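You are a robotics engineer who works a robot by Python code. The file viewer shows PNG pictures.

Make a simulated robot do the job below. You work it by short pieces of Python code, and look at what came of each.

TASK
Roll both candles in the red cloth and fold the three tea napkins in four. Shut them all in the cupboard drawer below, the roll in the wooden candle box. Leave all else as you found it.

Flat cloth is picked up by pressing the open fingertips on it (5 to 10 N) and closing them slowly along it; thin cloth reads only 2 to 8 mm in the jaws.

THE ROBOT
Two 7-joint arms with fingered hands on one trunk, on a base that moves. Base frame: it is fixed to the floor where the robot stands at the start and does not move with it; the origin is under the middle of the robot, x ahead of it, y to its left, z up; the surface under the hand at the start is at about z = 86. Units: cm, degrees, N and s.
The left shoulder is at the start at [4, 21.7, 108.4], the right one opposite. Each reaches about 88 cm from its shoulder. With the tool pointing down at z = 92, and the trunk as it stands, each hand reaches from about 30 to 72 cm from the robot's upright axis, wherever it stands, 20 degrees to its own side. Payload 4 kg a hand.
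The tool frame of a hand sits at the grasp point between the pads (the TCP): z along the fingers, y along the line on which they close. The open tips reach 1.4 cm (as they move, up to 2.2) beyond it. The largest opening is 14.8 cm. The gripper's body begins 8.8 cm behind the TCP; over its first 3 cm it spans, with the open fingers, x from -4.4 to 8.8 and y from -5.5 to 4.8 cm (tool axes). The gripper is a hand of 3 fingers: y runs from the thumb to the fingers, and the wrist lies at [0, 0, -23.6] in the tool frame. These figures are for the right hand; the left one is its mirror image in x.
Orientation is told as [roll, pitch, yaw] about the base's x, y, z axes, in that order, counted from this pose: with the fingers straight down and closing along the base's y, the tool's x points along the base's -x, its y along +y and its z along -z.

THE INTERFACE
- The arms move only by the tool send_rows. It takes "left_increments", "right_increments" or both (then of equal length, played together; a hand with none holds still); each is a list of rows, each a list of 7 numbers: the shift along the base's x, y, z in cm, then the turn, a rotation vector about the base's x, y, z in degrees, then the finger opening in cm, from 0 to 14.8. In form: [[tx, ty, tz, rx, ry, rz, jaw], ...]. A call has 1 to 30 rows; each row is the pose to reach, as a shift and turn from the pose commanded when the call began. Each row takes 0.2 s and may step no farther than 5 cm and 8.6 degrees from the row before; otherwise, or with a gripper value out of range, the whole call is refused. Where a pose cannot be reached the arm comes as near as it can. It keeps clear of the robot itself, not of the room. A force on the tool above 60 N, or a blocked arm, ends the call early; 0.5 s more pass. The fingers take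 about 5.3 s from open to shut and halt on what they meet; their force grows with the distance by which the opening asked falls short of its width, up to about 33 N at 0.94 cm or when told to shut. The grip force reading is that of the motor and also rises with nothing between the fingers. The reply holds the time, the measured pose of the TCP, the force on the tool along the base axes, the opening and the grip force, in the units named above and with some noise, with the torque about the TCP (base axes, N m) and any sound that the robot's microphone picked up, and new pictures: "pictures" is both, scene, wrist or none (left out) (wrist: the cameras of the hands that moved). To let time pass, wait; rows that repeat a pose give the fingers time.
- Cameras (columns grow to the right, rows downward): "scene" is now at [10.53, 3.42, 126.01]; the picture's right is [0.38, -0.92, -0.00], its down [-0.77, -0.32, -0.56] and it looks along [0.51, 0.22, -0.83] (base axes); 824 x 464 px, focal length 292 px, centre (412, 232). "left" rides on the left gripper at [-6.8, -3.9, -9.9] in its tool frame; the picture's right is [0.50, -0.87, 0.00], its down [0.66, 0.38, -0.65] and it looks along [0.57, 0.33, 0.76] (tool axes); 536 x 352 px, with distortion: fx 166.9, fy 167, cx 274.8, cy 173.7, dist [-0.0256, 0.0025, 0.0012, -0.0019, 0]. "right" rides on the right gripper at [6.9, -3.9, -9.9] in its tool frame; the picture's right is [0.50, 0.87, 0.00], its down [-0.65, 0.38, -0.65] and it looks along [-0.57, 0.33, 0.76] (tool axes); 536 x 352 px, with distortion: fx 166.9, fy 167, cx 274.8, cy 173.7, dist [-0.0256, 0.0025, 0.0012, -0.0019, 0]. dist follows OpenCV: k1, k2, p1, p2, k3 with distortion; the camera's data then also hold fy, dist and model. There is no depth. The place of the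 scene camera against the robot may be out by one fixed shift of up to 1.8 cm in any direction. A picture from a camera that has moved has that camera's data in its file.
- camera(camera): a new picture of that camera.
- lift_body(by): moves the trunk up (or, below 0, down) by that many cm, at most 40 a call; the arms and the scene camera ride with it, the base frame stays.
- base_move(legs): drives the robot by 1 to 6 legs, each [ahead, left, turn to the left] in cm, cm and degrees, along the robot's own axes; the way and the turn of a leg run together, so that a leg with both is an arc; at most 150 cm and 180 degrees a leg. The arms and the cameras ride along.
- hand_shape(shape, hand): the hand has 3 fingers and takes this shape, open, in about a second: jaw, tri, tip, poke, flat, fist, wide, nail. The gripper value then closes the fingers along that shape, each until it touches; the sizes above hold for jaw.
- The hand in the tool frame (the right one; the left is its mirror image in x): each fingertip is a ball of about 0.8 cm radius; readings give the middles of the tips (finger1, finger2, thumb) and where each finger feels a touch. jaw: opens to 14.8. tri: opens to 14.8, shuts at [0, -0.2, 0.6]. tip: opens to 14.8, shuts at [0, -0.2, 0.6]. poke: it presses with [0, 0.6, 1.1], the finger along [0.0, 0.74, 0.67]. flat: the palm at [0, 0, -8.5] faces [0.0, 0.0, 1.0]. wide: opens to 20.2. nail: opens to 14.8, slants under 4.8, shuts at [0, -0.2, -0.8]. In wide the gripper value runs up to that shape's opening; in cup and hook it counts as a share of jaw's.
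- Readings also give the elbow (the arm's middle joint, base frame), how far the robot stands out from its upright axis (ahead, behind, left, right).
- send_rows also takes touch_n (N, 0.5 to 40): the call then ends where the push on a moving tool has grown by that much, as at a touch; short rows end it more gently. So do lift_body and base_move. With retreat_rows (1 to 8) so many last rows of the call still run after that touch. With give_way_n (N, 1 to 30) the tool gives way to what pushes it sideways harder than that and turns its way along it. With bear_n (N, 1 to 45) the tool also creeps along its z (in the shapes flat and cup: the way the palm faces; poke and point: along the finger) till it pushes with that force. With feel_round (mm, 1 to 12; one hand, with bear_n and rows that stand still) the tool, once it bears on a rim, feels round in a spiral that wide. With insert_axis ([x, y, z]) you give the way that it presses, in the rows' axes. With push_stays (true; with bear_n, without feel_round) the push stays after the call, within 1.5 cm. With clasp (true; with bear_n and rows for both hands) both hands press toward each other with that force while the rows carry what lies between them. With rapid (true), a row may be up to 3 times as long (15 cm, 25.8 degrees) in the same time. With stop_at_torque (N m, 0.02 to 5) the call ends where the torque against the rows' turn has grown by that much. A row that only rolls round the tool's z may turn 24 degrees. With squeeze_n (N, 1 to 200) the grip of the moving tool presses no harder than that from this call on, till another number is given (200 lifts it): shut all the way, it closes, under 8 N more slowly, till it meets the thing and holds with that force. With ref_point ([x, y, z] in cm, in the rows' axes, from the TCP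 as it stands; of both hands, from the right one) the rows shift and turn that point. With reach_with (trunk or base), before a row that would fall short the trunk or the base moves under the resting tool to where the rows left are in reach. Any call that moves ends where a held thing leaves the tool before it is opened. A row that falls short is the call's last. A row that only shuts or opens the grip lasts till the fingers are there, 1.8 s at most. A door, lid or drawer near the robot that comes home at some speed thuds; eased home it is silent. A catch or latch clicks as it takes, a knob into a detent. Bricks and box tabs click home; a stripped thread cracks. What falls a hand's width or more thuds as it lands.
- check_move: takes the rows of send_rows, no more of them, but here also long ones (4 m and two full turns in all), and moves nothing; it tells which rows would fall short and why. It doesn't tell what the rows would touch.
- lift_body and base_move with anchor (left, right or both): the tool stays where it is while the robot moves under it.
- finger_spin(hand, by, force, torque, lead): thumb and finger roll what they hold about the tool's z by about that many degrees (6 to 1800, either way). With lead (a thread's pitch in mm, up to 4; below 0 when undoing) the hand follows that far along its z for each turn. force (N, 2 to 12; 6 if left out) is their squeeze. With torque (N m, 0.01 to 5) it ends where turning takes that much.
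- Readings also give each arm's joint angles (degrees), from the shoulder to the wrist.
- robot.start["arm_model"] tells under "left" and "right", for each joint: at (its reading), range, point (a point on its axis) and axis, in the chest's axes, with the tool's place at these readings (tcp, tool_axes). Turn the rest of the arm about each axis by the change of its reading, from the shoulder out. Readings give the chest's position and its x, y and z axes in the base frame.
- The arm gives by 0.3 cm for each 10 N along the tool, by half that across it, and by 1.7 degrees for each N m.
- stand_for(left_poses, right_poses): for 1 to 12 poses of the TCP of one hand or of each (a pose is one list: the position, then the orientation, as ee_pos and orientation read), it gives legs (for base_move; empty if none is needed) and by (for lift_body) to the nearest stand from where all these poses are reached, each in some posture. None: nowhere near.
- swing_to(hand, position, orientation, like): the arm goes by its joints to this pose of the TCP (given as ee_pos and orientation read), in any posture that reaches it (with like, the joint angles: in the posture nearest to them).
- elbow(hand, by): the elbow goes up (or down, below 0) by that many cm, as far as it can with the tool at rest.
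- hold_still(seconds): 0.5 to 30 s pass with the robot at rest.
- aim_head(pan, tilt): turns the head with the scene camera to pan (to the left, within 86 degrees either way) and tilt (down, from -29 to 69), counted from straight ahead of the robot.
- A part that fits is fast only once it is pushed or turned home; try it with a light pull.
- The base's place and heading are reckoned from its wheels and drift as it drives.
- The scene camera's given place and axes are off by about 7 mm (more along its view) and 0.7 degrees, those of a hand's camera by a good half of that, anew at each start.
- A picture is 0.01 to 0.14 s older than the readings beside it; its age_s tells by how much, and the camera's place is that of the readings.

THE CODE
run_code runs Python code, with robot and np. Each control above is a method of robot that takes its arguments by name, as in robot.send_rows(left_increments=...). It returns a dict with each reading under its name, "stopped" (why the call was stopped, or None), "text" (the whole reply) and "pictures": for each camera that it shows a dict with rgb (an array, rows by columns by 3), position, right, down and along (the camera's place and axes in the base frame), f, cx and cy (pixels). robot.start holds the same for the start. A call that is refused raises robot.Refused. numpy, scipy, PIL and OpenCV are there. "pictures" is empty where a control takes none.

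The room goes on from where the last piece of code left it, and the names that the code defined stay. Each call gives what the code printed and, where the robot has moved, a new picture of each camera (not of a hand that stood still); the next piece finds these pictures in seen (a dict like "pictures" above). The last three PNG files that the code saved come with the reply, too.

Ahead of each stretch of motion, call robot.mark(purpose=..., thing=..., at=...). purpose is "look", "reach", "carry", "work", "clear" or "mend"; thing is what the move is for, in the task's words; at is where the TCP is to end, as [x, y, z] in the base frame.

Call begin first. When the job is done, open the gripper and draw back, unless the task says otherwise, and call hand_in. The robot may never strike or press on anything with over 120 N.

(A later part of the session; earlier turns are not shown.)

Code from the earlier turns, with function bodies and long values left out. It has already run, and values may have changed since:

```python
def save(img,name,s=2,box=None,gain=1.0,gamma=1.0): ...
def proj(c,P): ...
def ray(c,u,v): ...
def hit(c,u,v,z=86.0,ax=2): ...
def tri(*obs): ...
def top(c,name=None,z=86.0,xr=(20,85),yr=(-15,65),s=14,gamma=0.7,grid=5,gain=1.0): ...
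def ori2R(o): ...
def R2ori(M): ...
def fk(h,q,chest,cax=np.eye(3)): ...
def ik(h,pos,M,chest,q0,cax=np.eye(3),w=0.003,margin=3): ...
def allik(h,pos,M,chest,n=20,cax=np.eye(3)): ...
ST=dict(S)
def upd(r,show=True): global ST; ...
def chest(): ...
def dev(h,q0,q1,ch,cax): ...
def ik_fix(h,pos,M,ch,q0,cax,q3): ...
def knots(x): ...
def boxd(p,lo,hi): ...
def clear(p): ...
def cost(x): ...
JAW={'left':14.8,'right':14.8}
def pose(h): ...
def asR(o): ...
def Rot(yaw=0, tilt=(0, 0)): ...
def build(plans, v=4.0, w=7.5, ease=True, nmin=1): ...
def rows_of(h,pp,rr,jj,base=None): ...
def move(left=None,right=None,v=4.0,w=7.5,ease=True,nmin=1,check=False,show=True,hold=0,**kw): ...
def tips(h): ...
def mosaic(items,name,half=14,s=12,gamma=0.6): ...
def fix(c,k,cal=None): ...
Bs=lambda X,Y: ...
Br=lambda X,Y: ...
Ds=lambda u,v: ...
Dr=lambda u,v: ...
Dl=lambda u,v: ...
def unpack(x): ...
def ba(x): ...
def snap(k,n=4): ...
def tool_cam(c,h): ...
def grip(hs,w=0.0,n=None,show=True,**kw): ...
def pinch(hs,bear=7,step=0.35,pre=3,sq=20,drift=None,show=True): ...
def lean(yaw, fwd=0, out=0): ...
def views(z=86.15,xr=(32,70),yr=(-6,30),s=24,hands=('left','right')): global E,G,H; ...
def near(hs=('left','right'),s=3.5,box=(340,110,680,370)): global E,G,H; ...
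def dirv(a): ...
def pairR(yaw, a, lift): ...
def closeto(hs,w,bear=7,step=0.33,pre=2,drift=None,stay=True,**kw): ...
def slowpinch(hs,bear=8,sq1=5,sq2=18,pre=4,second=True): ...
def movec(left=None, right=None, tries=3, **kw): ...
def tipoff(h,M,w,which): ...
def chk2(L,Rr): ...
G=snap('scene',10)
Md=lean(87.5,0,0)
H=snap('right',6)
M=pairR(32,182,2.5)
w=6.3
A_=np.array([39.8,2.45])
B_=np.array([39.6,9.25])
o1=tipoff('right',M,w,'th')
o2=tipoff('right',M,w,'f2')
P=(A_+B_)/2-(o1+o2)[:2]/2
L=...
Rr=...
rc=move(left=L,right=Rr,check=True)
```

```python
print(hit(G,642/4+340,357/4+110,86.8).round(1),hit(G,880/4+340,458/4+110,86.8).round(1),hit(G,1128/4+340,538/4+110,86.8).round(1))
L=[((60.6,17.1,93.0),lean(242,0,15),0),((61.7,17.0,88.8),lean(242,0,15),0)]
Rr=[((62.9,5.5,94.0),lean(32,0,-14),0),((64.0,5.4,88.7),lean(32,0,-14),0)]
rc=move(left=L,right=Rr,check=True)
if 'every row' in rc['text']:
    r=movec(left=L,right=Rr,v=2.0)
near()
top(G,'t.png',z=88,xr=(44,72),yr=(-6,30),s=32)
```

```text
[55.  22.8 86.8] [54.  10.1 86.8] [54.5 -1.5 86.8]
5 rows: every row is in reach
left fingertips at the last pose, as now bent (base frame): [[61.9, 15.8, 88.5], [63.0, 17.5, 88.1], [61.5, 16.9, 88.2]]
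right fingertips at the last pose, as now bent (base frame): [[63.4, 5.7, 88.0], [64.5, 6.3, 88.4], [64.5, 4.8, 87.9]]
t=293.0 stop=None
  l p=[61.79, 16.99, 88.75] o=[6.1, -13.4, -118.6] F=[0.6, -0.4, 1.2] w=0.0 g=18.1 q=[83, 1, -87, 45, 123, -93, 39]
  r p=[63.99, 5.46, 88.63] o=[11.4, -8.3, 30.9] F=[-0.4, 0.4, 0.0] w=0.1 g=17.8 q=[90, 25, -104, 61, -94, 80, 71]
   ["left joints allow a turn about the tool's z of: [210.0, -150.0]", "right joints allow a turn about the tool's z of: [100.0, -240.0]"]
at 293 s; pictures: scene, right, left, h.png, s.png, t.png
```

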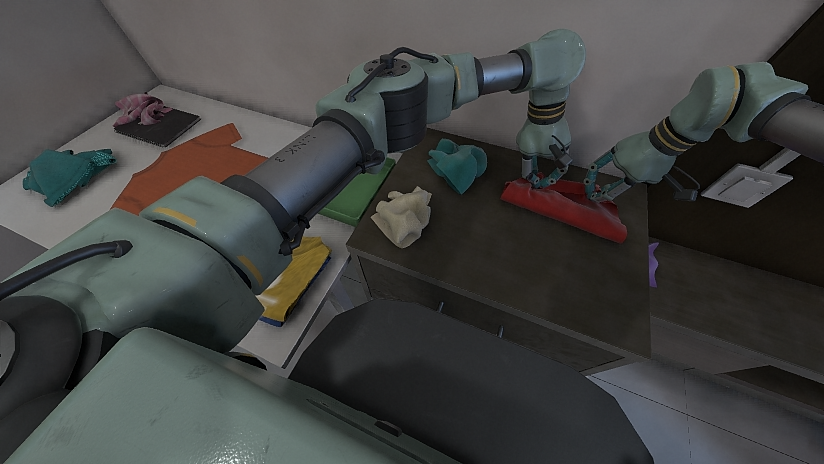

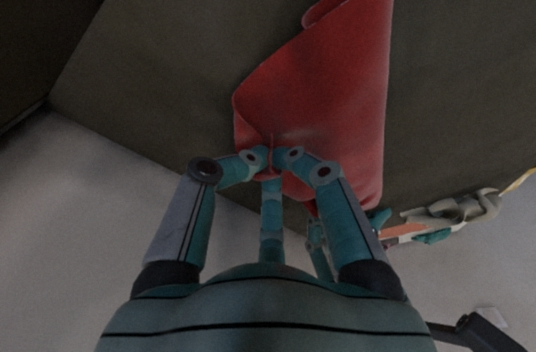

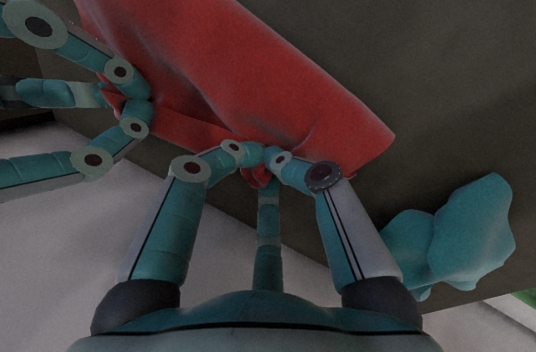

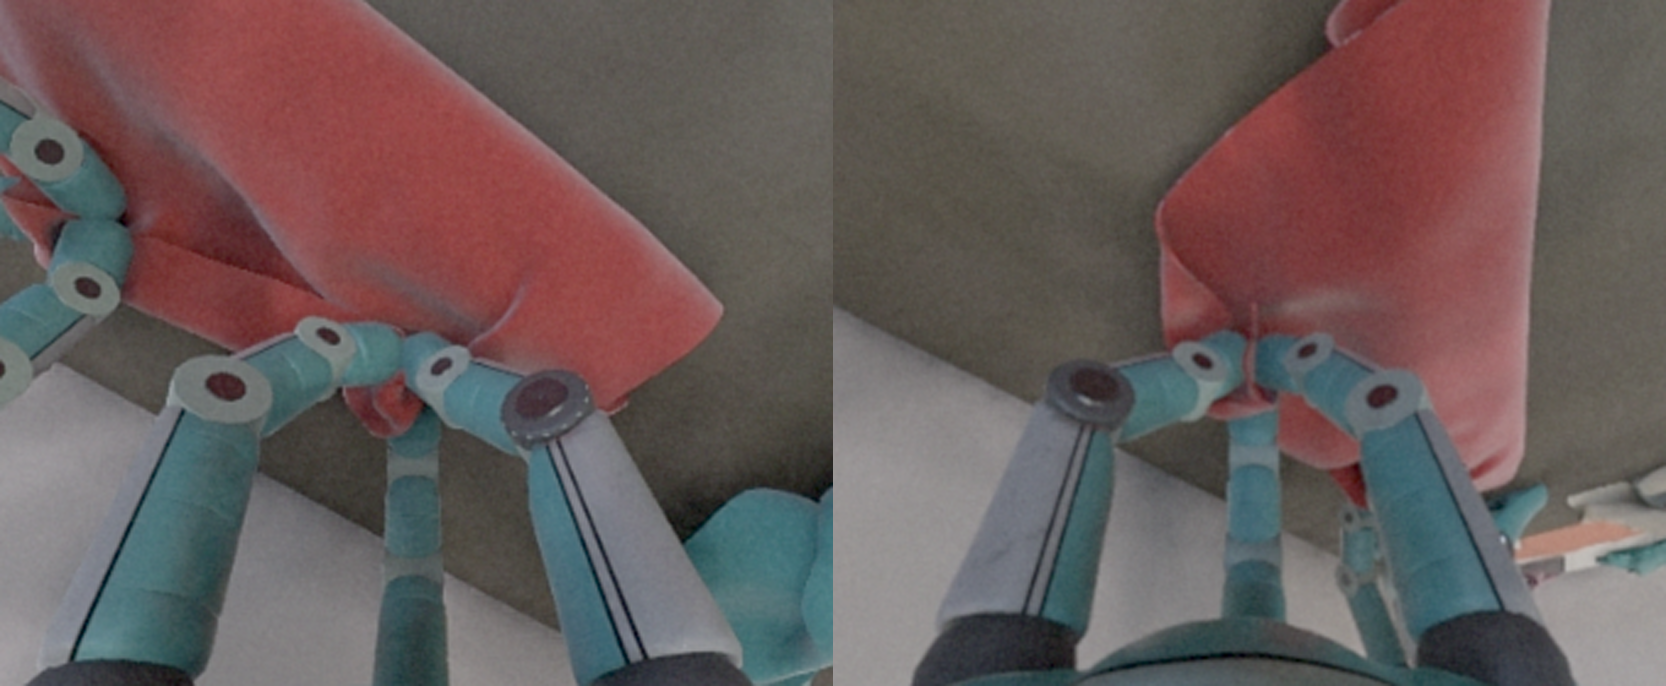

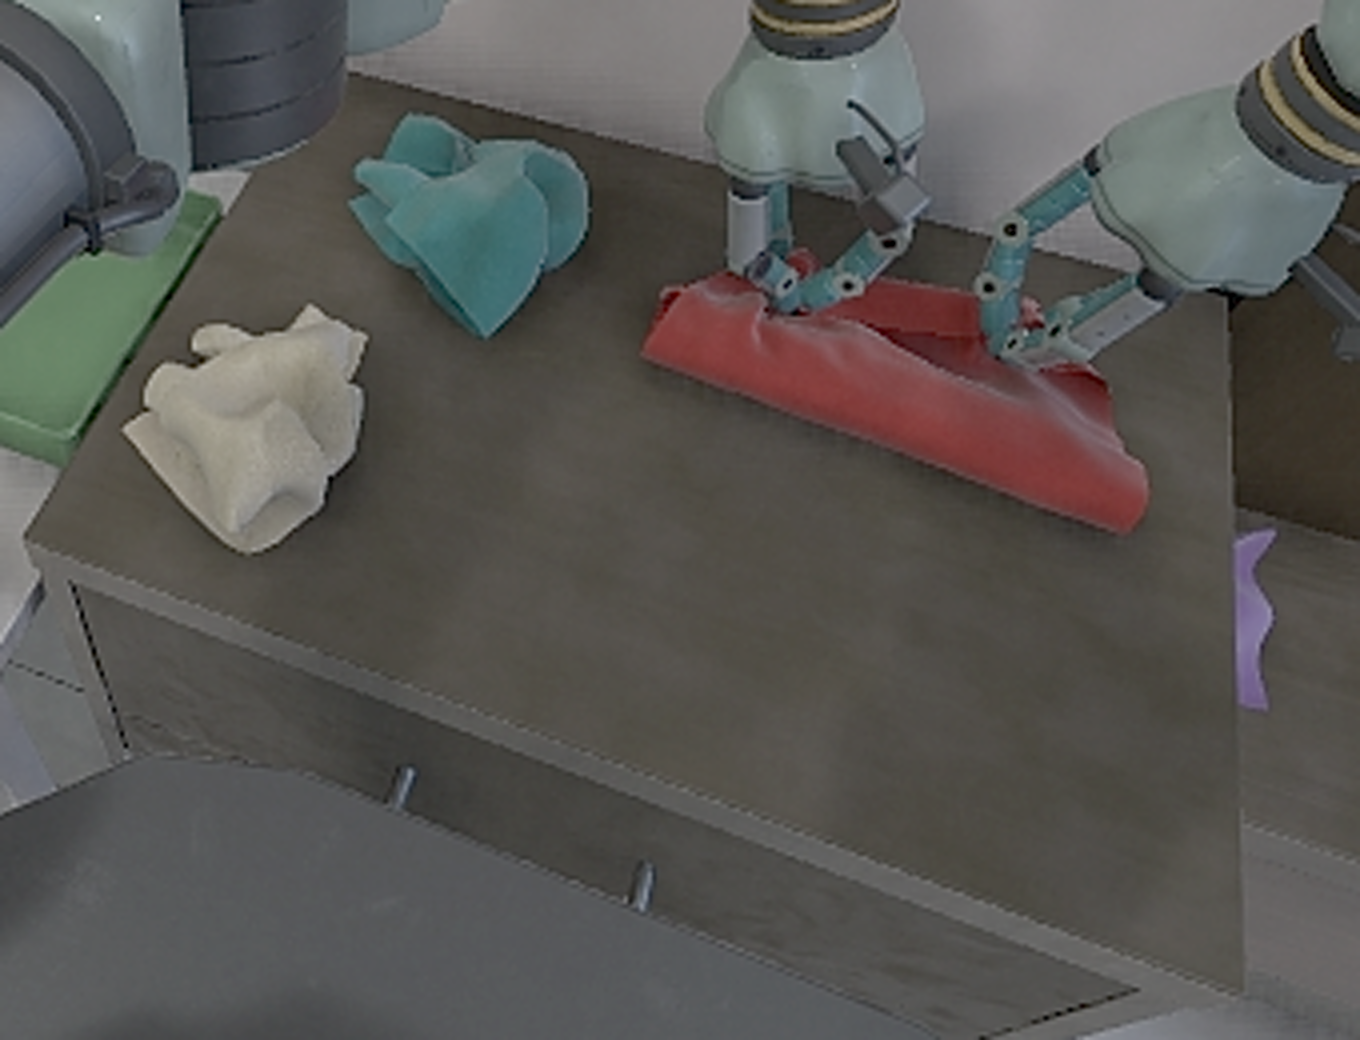

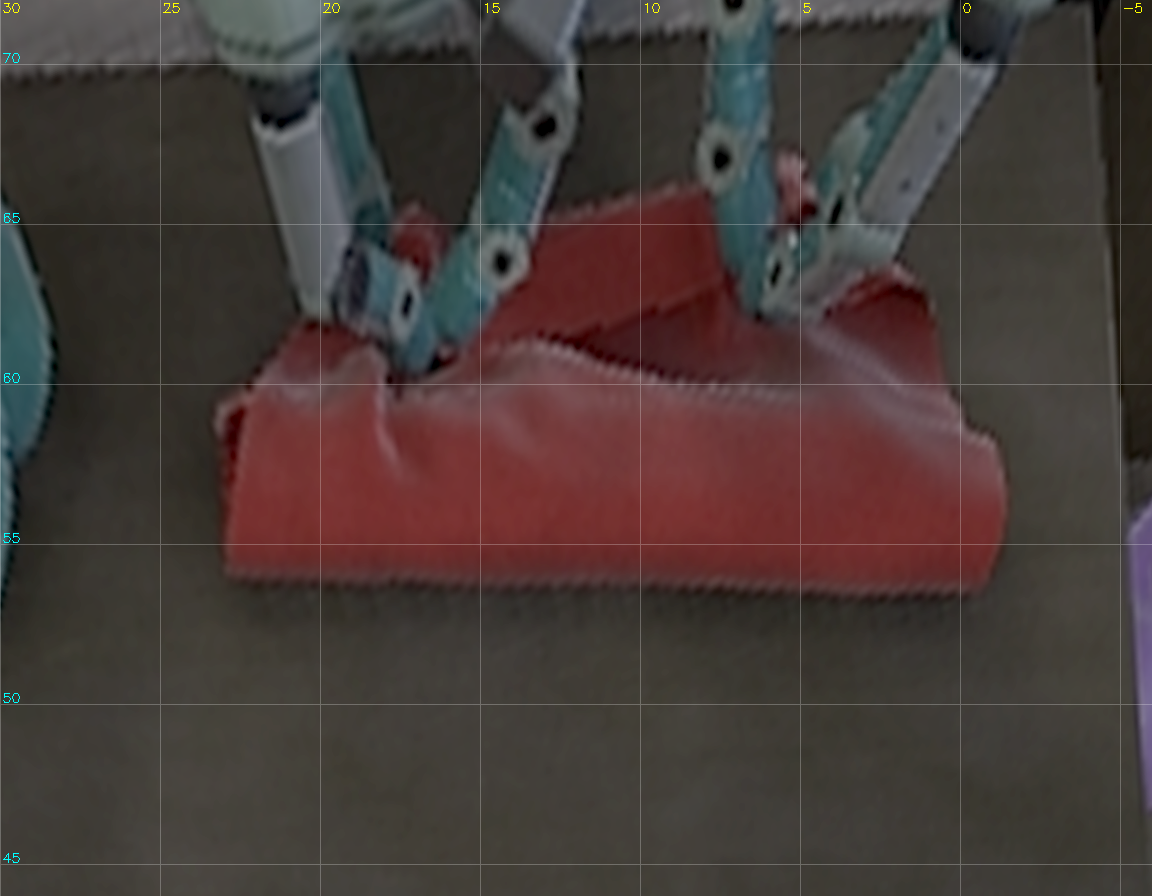

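```python
robot.mark(purpose="clear",thing="the roll: let go of the tail",at=[62,4,95])
L=[((62.9,17.3,88.5),lean(242,3,15),0)]
Rr=[((65.4,5.5,88.3),lean(32,3,-14),0)]
rc=move(left=L,right=Rr,check=True)
if 'every row' in rc['text']:
    r=movec(left=L,right=Rr,v=1.5,show=False)
    r=move(left=[((63.7,17.8,88.6),lean(242,6,15),2.8)],right=[((66.2,4.8,88.4),lean(32,6,-14),2.8)],nmin=5,hold=1)
    r=move(left=[((63.5,18.6,92),lean(242,7,12),3.6),((58,23,98),lean(242,5,5),4.5)],right=[((66.0,4.0,92),lean(32,7,-11),3.6),((61,0,98),lean(40,5,-3),4.5)],v=3)
near()
top(G,'t.png',z=88,xr=(44,72),yr=(-6,30),s=32)
```

```text
2 rows: every row is in reach
left fingertips at the last pose, as now bent (base frame): [[63.0, 16.1, 88.2], [64.1, 17.8, 87.9], [62.7, 17.2, 87.9]]
right fingertips at the last pose, as now bent (base frame): [[64.8, 5.7, 87.6], [65.9, 6.3, 88.0], [66.0, 4.9, 87.6]]
t=296.9 stop=None
  l p=[63.67, 17.81, 88.6] o=[11.7, -11.4, -119.9] F=[0.1, -0.3, 1.1] w=2.86 g=0.0 q=[82, 3, -87, 49, 117, -87, 36]
  r p=[66.23, 4.83, 88.32] o=[7.4, -13.0, 32.2] F=[0.4, 0.5, -1.4] w=2.9 g=0.1 q=[90, 25, -104, 62, -97, 74, 73]
   ["left joints allow a turn about the tool's z of: [210.0, -150.0]", "right joints allow a turn about the tool's z of: [100.0, -240.0]"]
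t=298.7 stop=None
  l p=[57.92, 23.02, 98.04] o=[6.6, -2.3, -118.4] F=[0.2, -1.0, 0.2] w=4.54 g=0.0 q=[96, 14, -93, 74, 125, -99, 59]
  r p=[61.0, -0.03, 98.08] o=[-1.1, -5.8, 39.9] F=[0.1, 1.0, -0.7] w=4.56 g=0.0 q=[106, 31, -111, 79, -102, 88, 71]
   ["left joints allow a turn about the tool's z of: [260.0, -150.0]", "right joints allow a turn about the tool's z of: [100.0, -240.0]"]
at 299 s; pictures: scene, right, left, h.png, s.png, t.png
```

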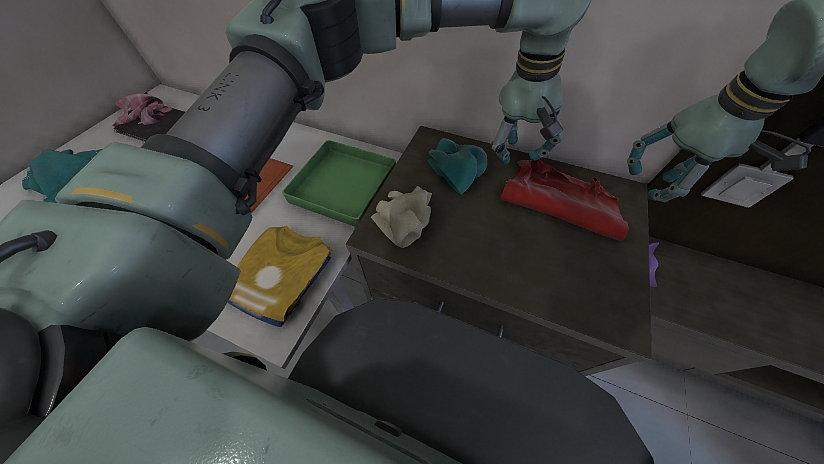

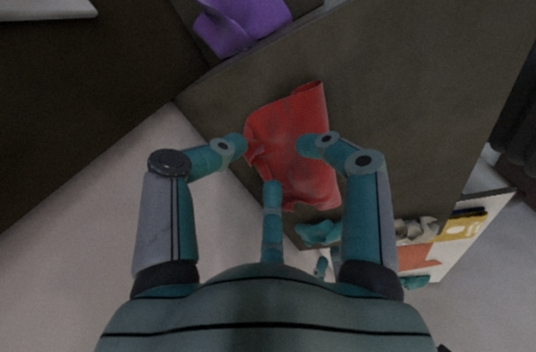

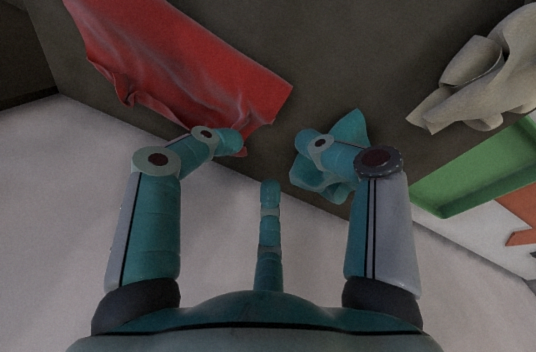

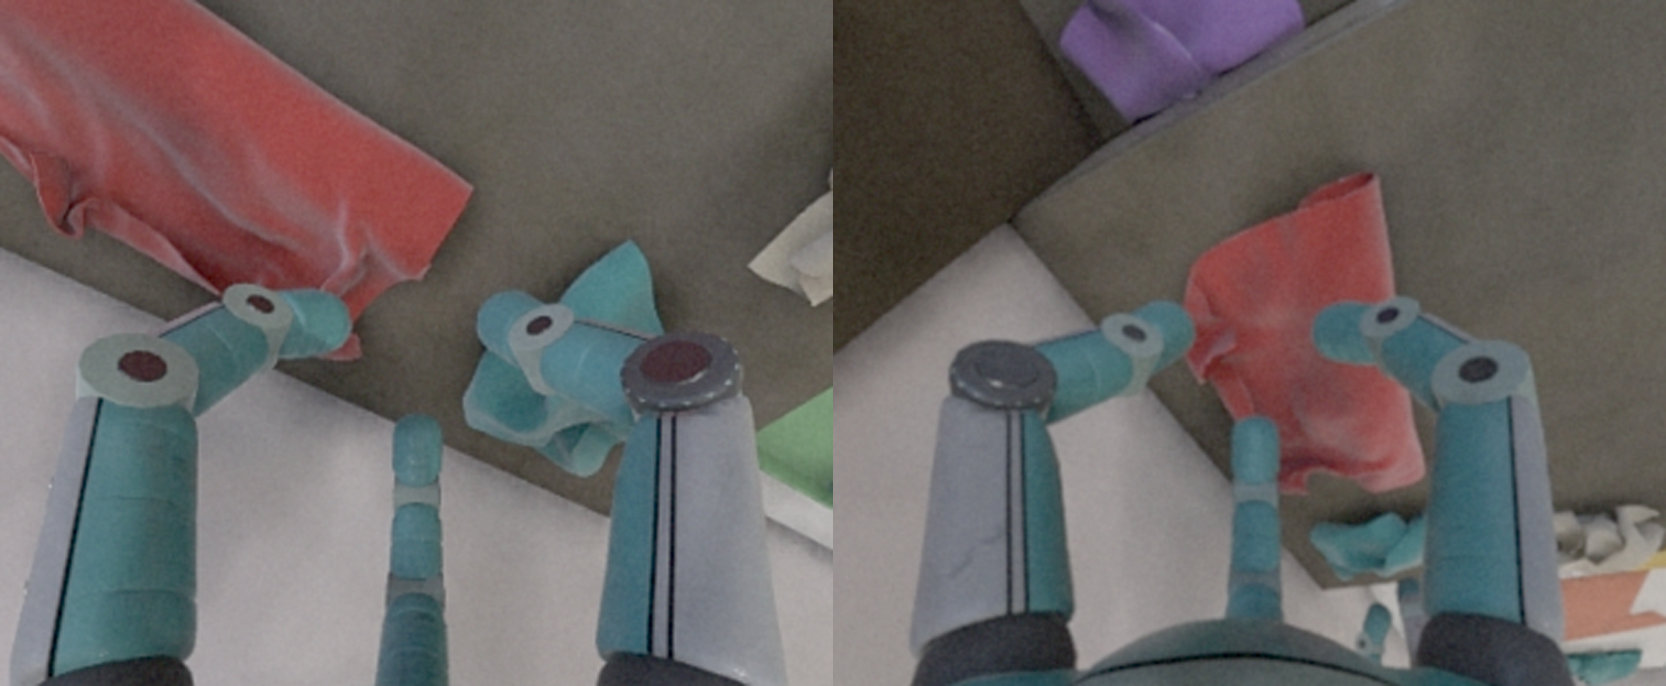

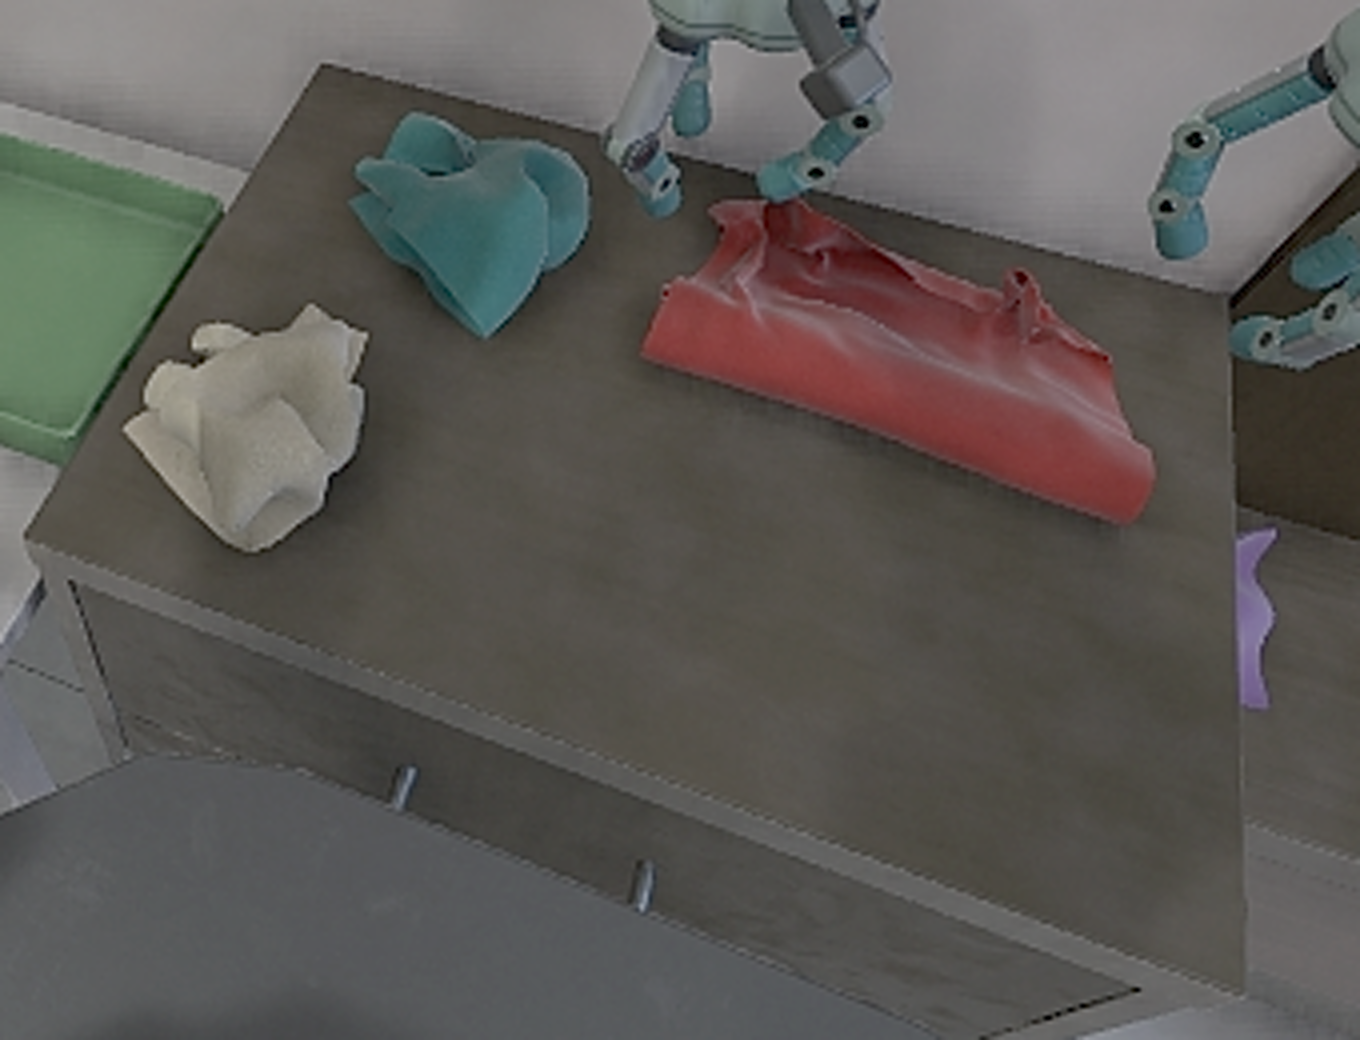

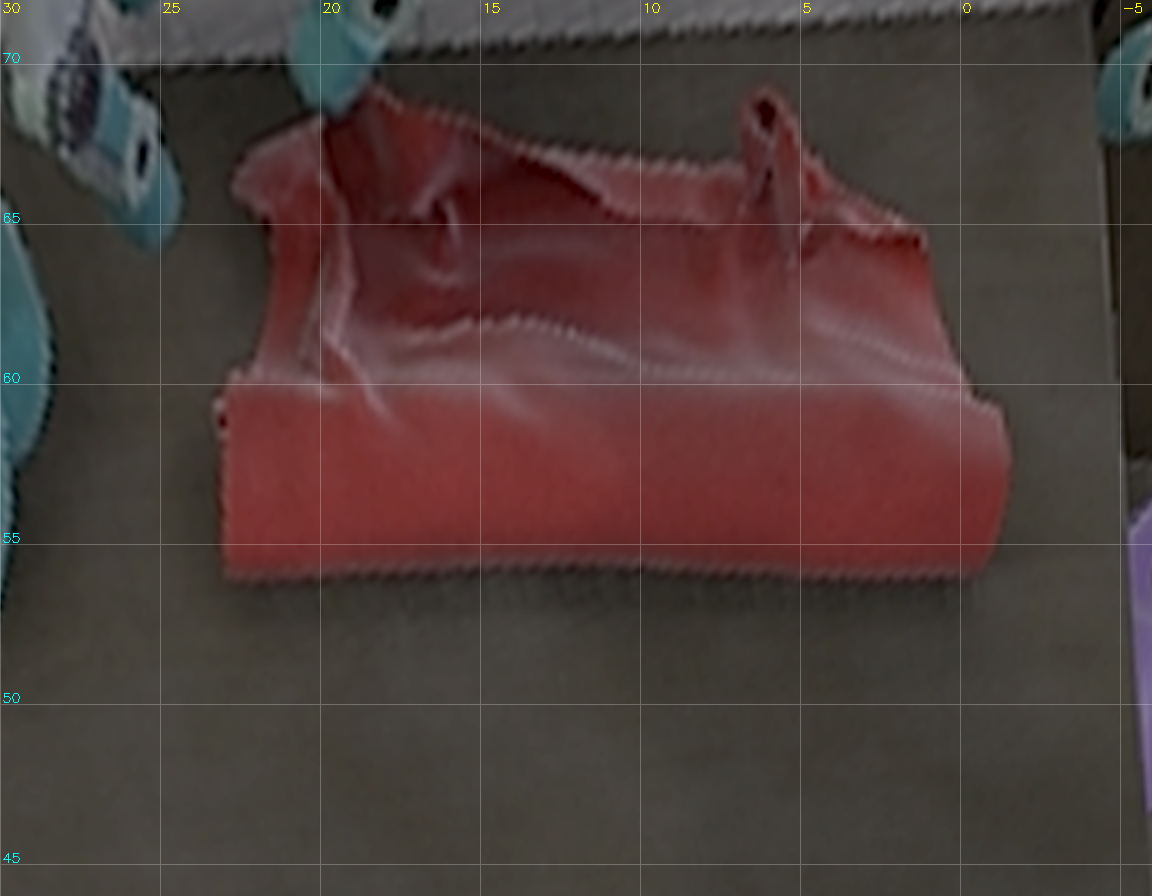

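```python
robot.mark(purpose="reach",thing="the roll",at=[56.6,11.3,87.9])
Mg=lean(90,0,0)
Rr=[((58.5,7,96),lean(70,0,0),7.5),((56.6,11.3,92),Mg,9.2),((56.6,11.3,87.95),Mg,9.2)]
L=[((54,28,100),lean(240,3,3),4.5),((50,32,101),lean(238,0,0),4.5),((48,33.5,101),lean(236,0,0),4.5)]
rc=move(left=L,right=Rr,check=True)
if 'every row' in rc['text']:
    r=move(left=L,right=Rr,v=3)
near()
```

```text
11 rows: every row is in reach
left fingertips at the last pose, as now bent (base frame): [[47.8, 30.4, 100.4], [50.8, 34.8, 100.4], [45.6, 35.2, 100.4]]
right fingertips at the last pose, as now bent (base frame): [[55.1, 8.7, 87.3], [55.1, 13.9, 87.3], [59.6, 11.3, 87.3]]
t=302.4 stop=None
  l p=[48.09, 33.49, 100.99] o=[-0.1, -0.1, -124.0] F=[0.8, 0.3, -0.1] w=4.54 g=0.1 q=[104, 31, -98, 100, 135, -105, 63]
  r p=[56.56, 11.3, 87.96] o=[-0.1, 0.1, 90.1] F=[0.7, -0.3, -0.6] w=9.1 g=0.1 q=[96, 17, -113, 78, -103, 83, 37]
   ["left joints allow a turn about the tool's z of: [270.0, -140.0]", "right joints allow a turn about the tool's z of: [140.0, -210.0]"]
at 302 s; pictures: scene, right, left, h.png, s.png
```

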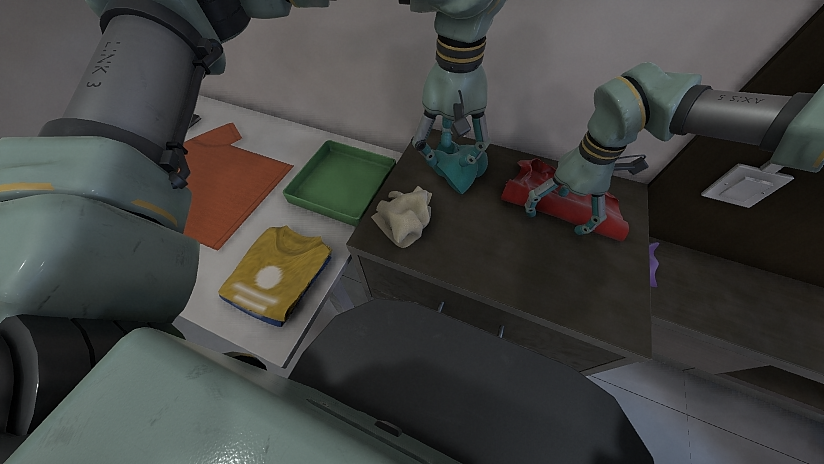

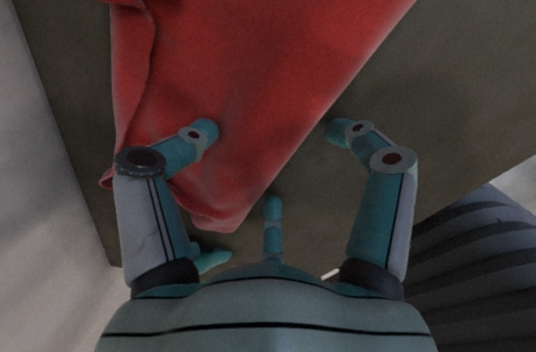

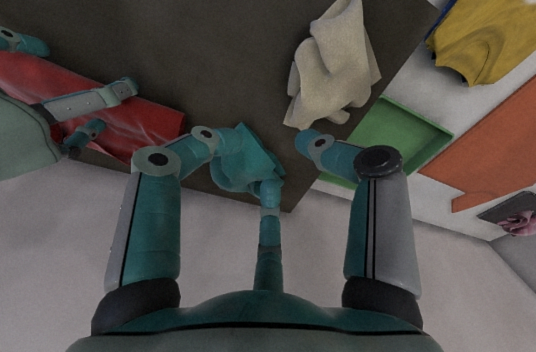

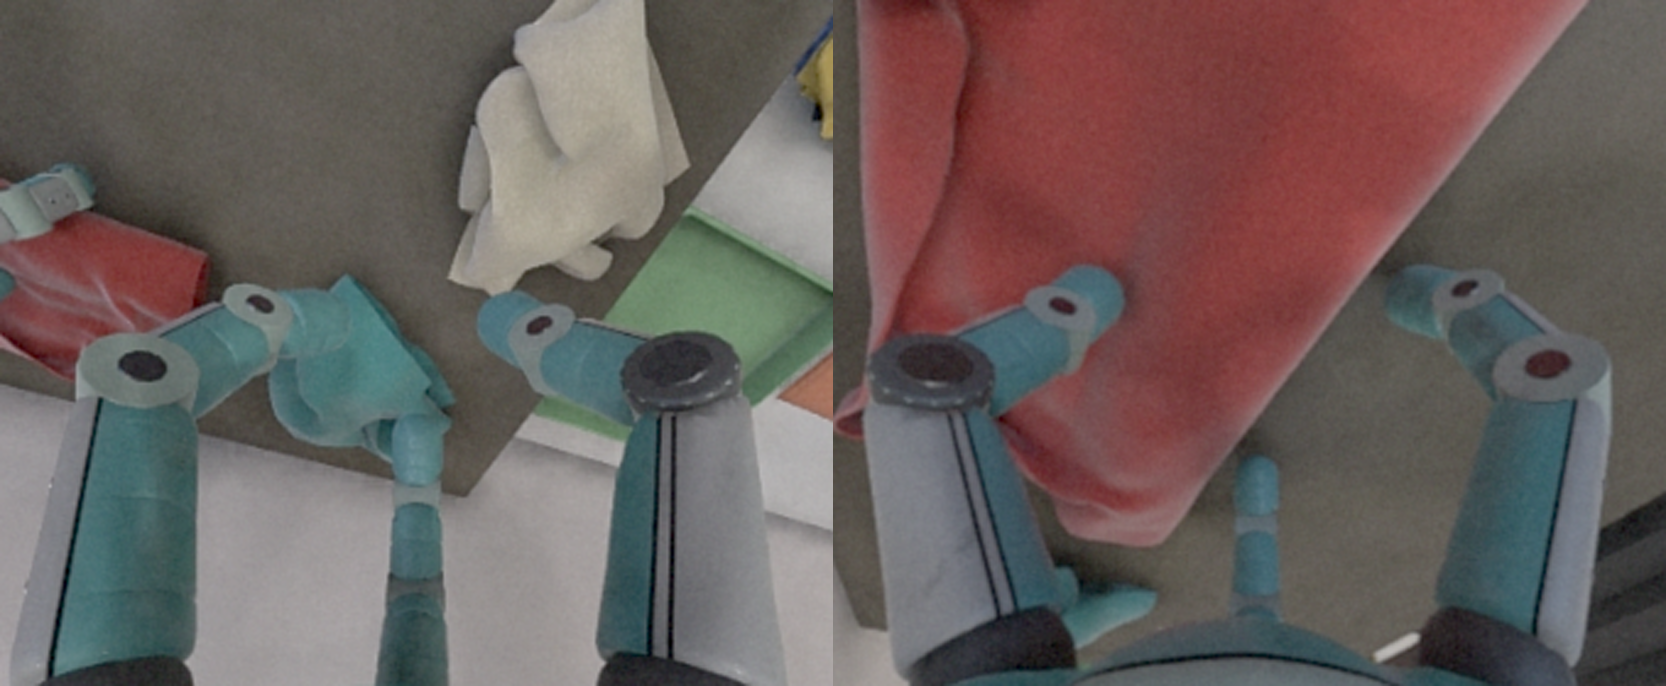

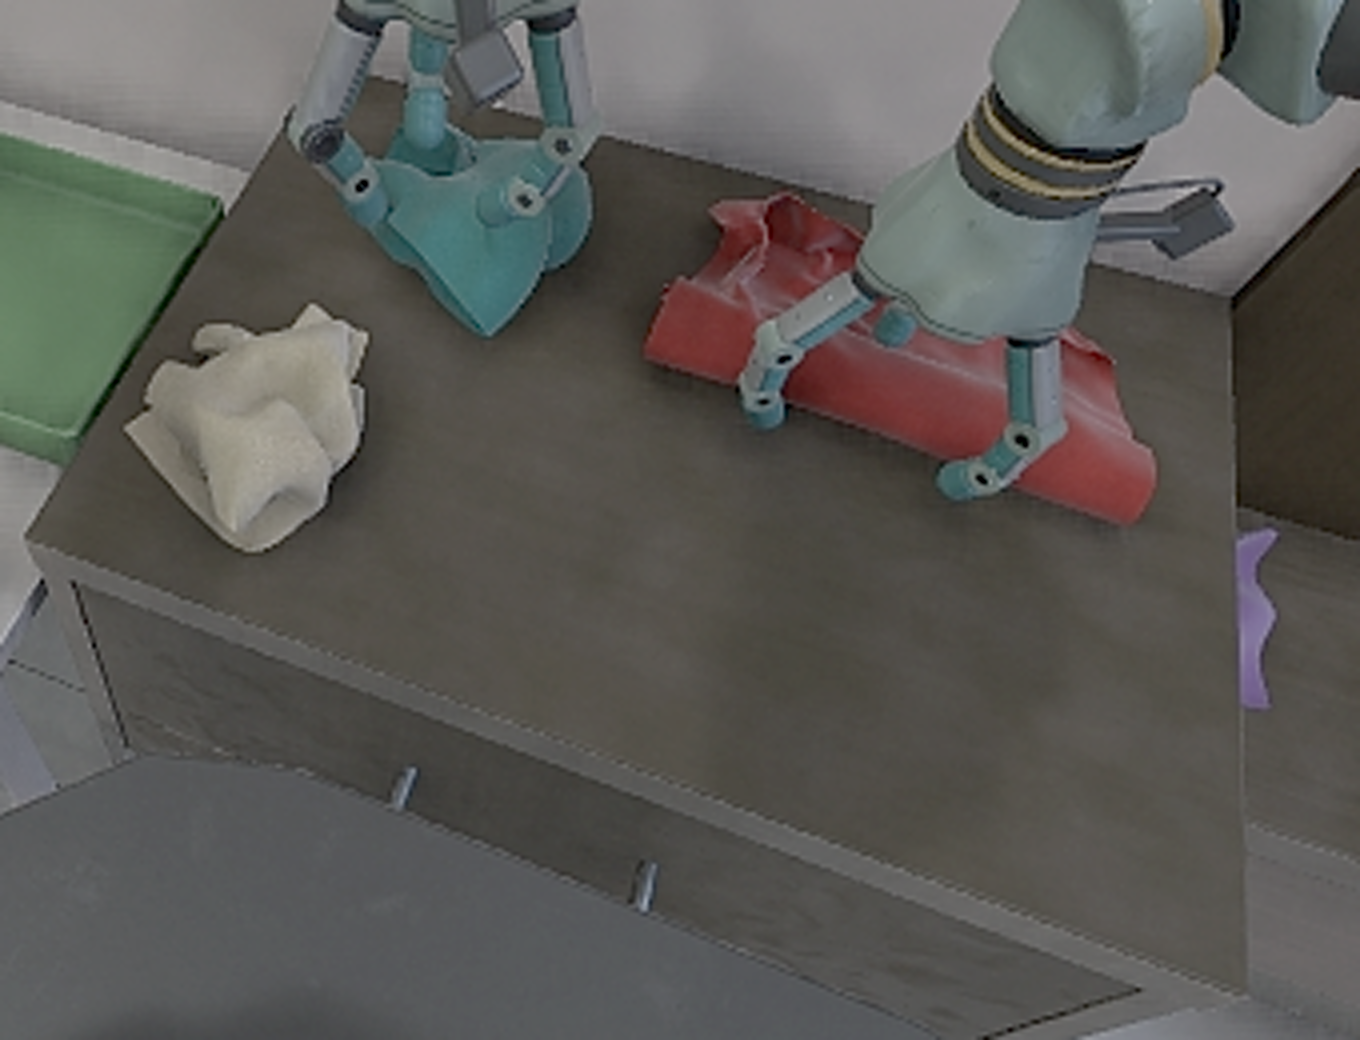

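```python
robot.mark(purpose="work",thing="the roll: lift it and lay it over its tail",at=[59,11.3,88.2])
r=robot.send_rows(right_increments=[[0,0,-0.15,0,0,0,4.0]],squeeze_n=7); JAW['right']=4.0; upd(r); print(tips('right'),r.get('right_touch'))
if 5.0<r['right_width']<7.8:
    p=pose('right')[0]
    r=move(right=[(p+np.array([-0.3,0,2.5]),None,None)],v=0.8)
    print(tips('right'))
near()
```

```text
t=303.2 stop=None
  l p=[48.1, 33.48, 100.98] o=[-0.1, -0.1, -124.0] F=[0.7, 0.1, 0.0] w=4.54 g=0.0 q=[104, 31, -98, 100, 135, -105, 63]
  r p=[56.66, 11.31, 87.81] o=[-0.1, 0.1, 90.1] F=[0.3, -0.1, 0.6] w=5.42 g=5.5 q=[96, 17, -113, 78, -103, 83, 37]
[[54.77  8.31 87.08]
 [54.64 14.38 87.11]
 [60.53 11.32 87.08]] [[3.16, 1.27, 0.71], None, None]
t=305.3 stop=None
  l p=[48.12, 33.49, 100.98] o=[-0.1, -0.1, -124.0] F=[0.5, 0.3, -0.3] w=4.54 g=0.1 q=[104, 31, -98, 100, 135, -105, 63]
  r p=[56.32, 11.3, 90.3] o=[-0.1, 0.1, 90.1] F=[-0.7, 0.0, -0.5] w=3.62 g=3.0 q=[99, 17, -113, 80, -102, 85, 37]
   ["right joints allow a turn about the tool's z of: [140.0, -210.0]"]
[[55.33  9.58 90.14]
 [55.47 12.93 90.02]
 [58.51 11.32 89.83]]
at 305 s; pictures: scene, right, h.png, s.png
```

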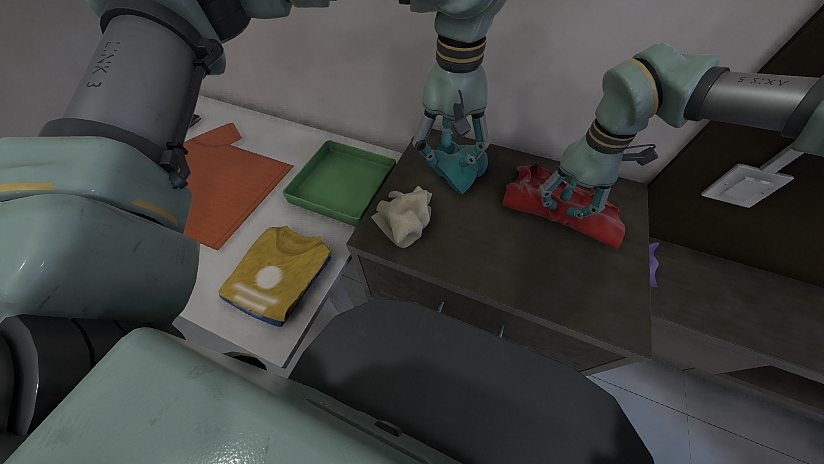

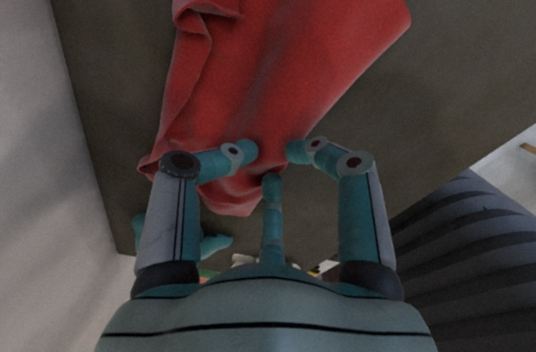

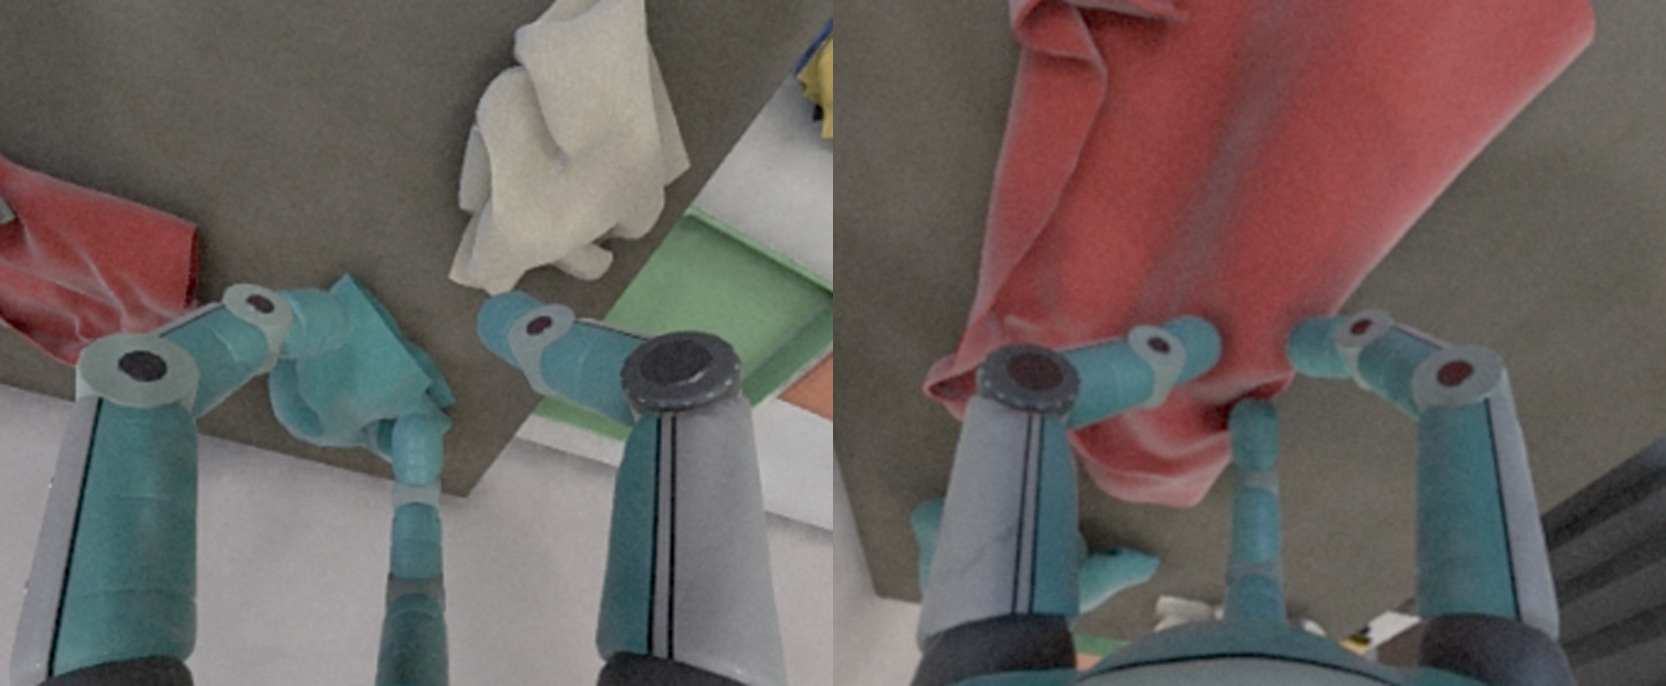

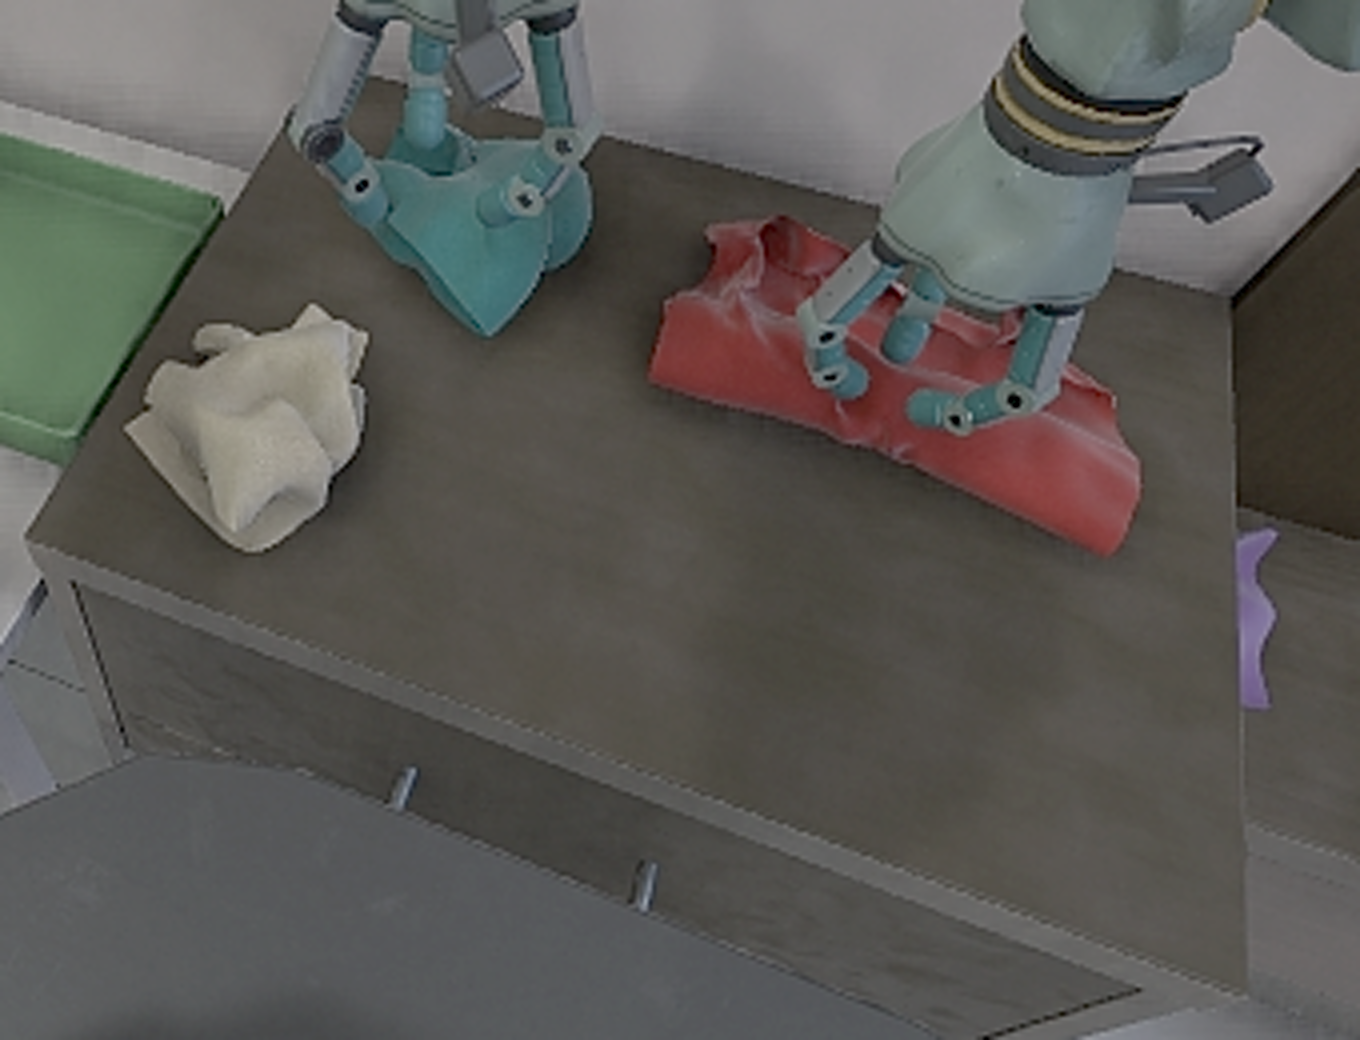

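```python
E=snap('left',8); H=snap('right',8); G=snap('scene',10)
save(E,'e.png',7,box=(0,20,220,200),gamma=0.5)
save(H,'r.png',5,box=(120,0,430,250),gamma=0.5)
save(G,'s.png',10,box=(490,150,640,260),gamma=0.5)
print(tips('right'),ST['right_ft_force'],ST['right_wrist_torque'])
```

```text
[[55.33  9.58 90.14]
 [55.47 12.93 90.02]
 [58.51 11.32 89.83]] [-0.7, 0.0, -0.5] [0.0, -0.12, 0.01]
at 305 s; pictures: e.png, r.png, s.png
```

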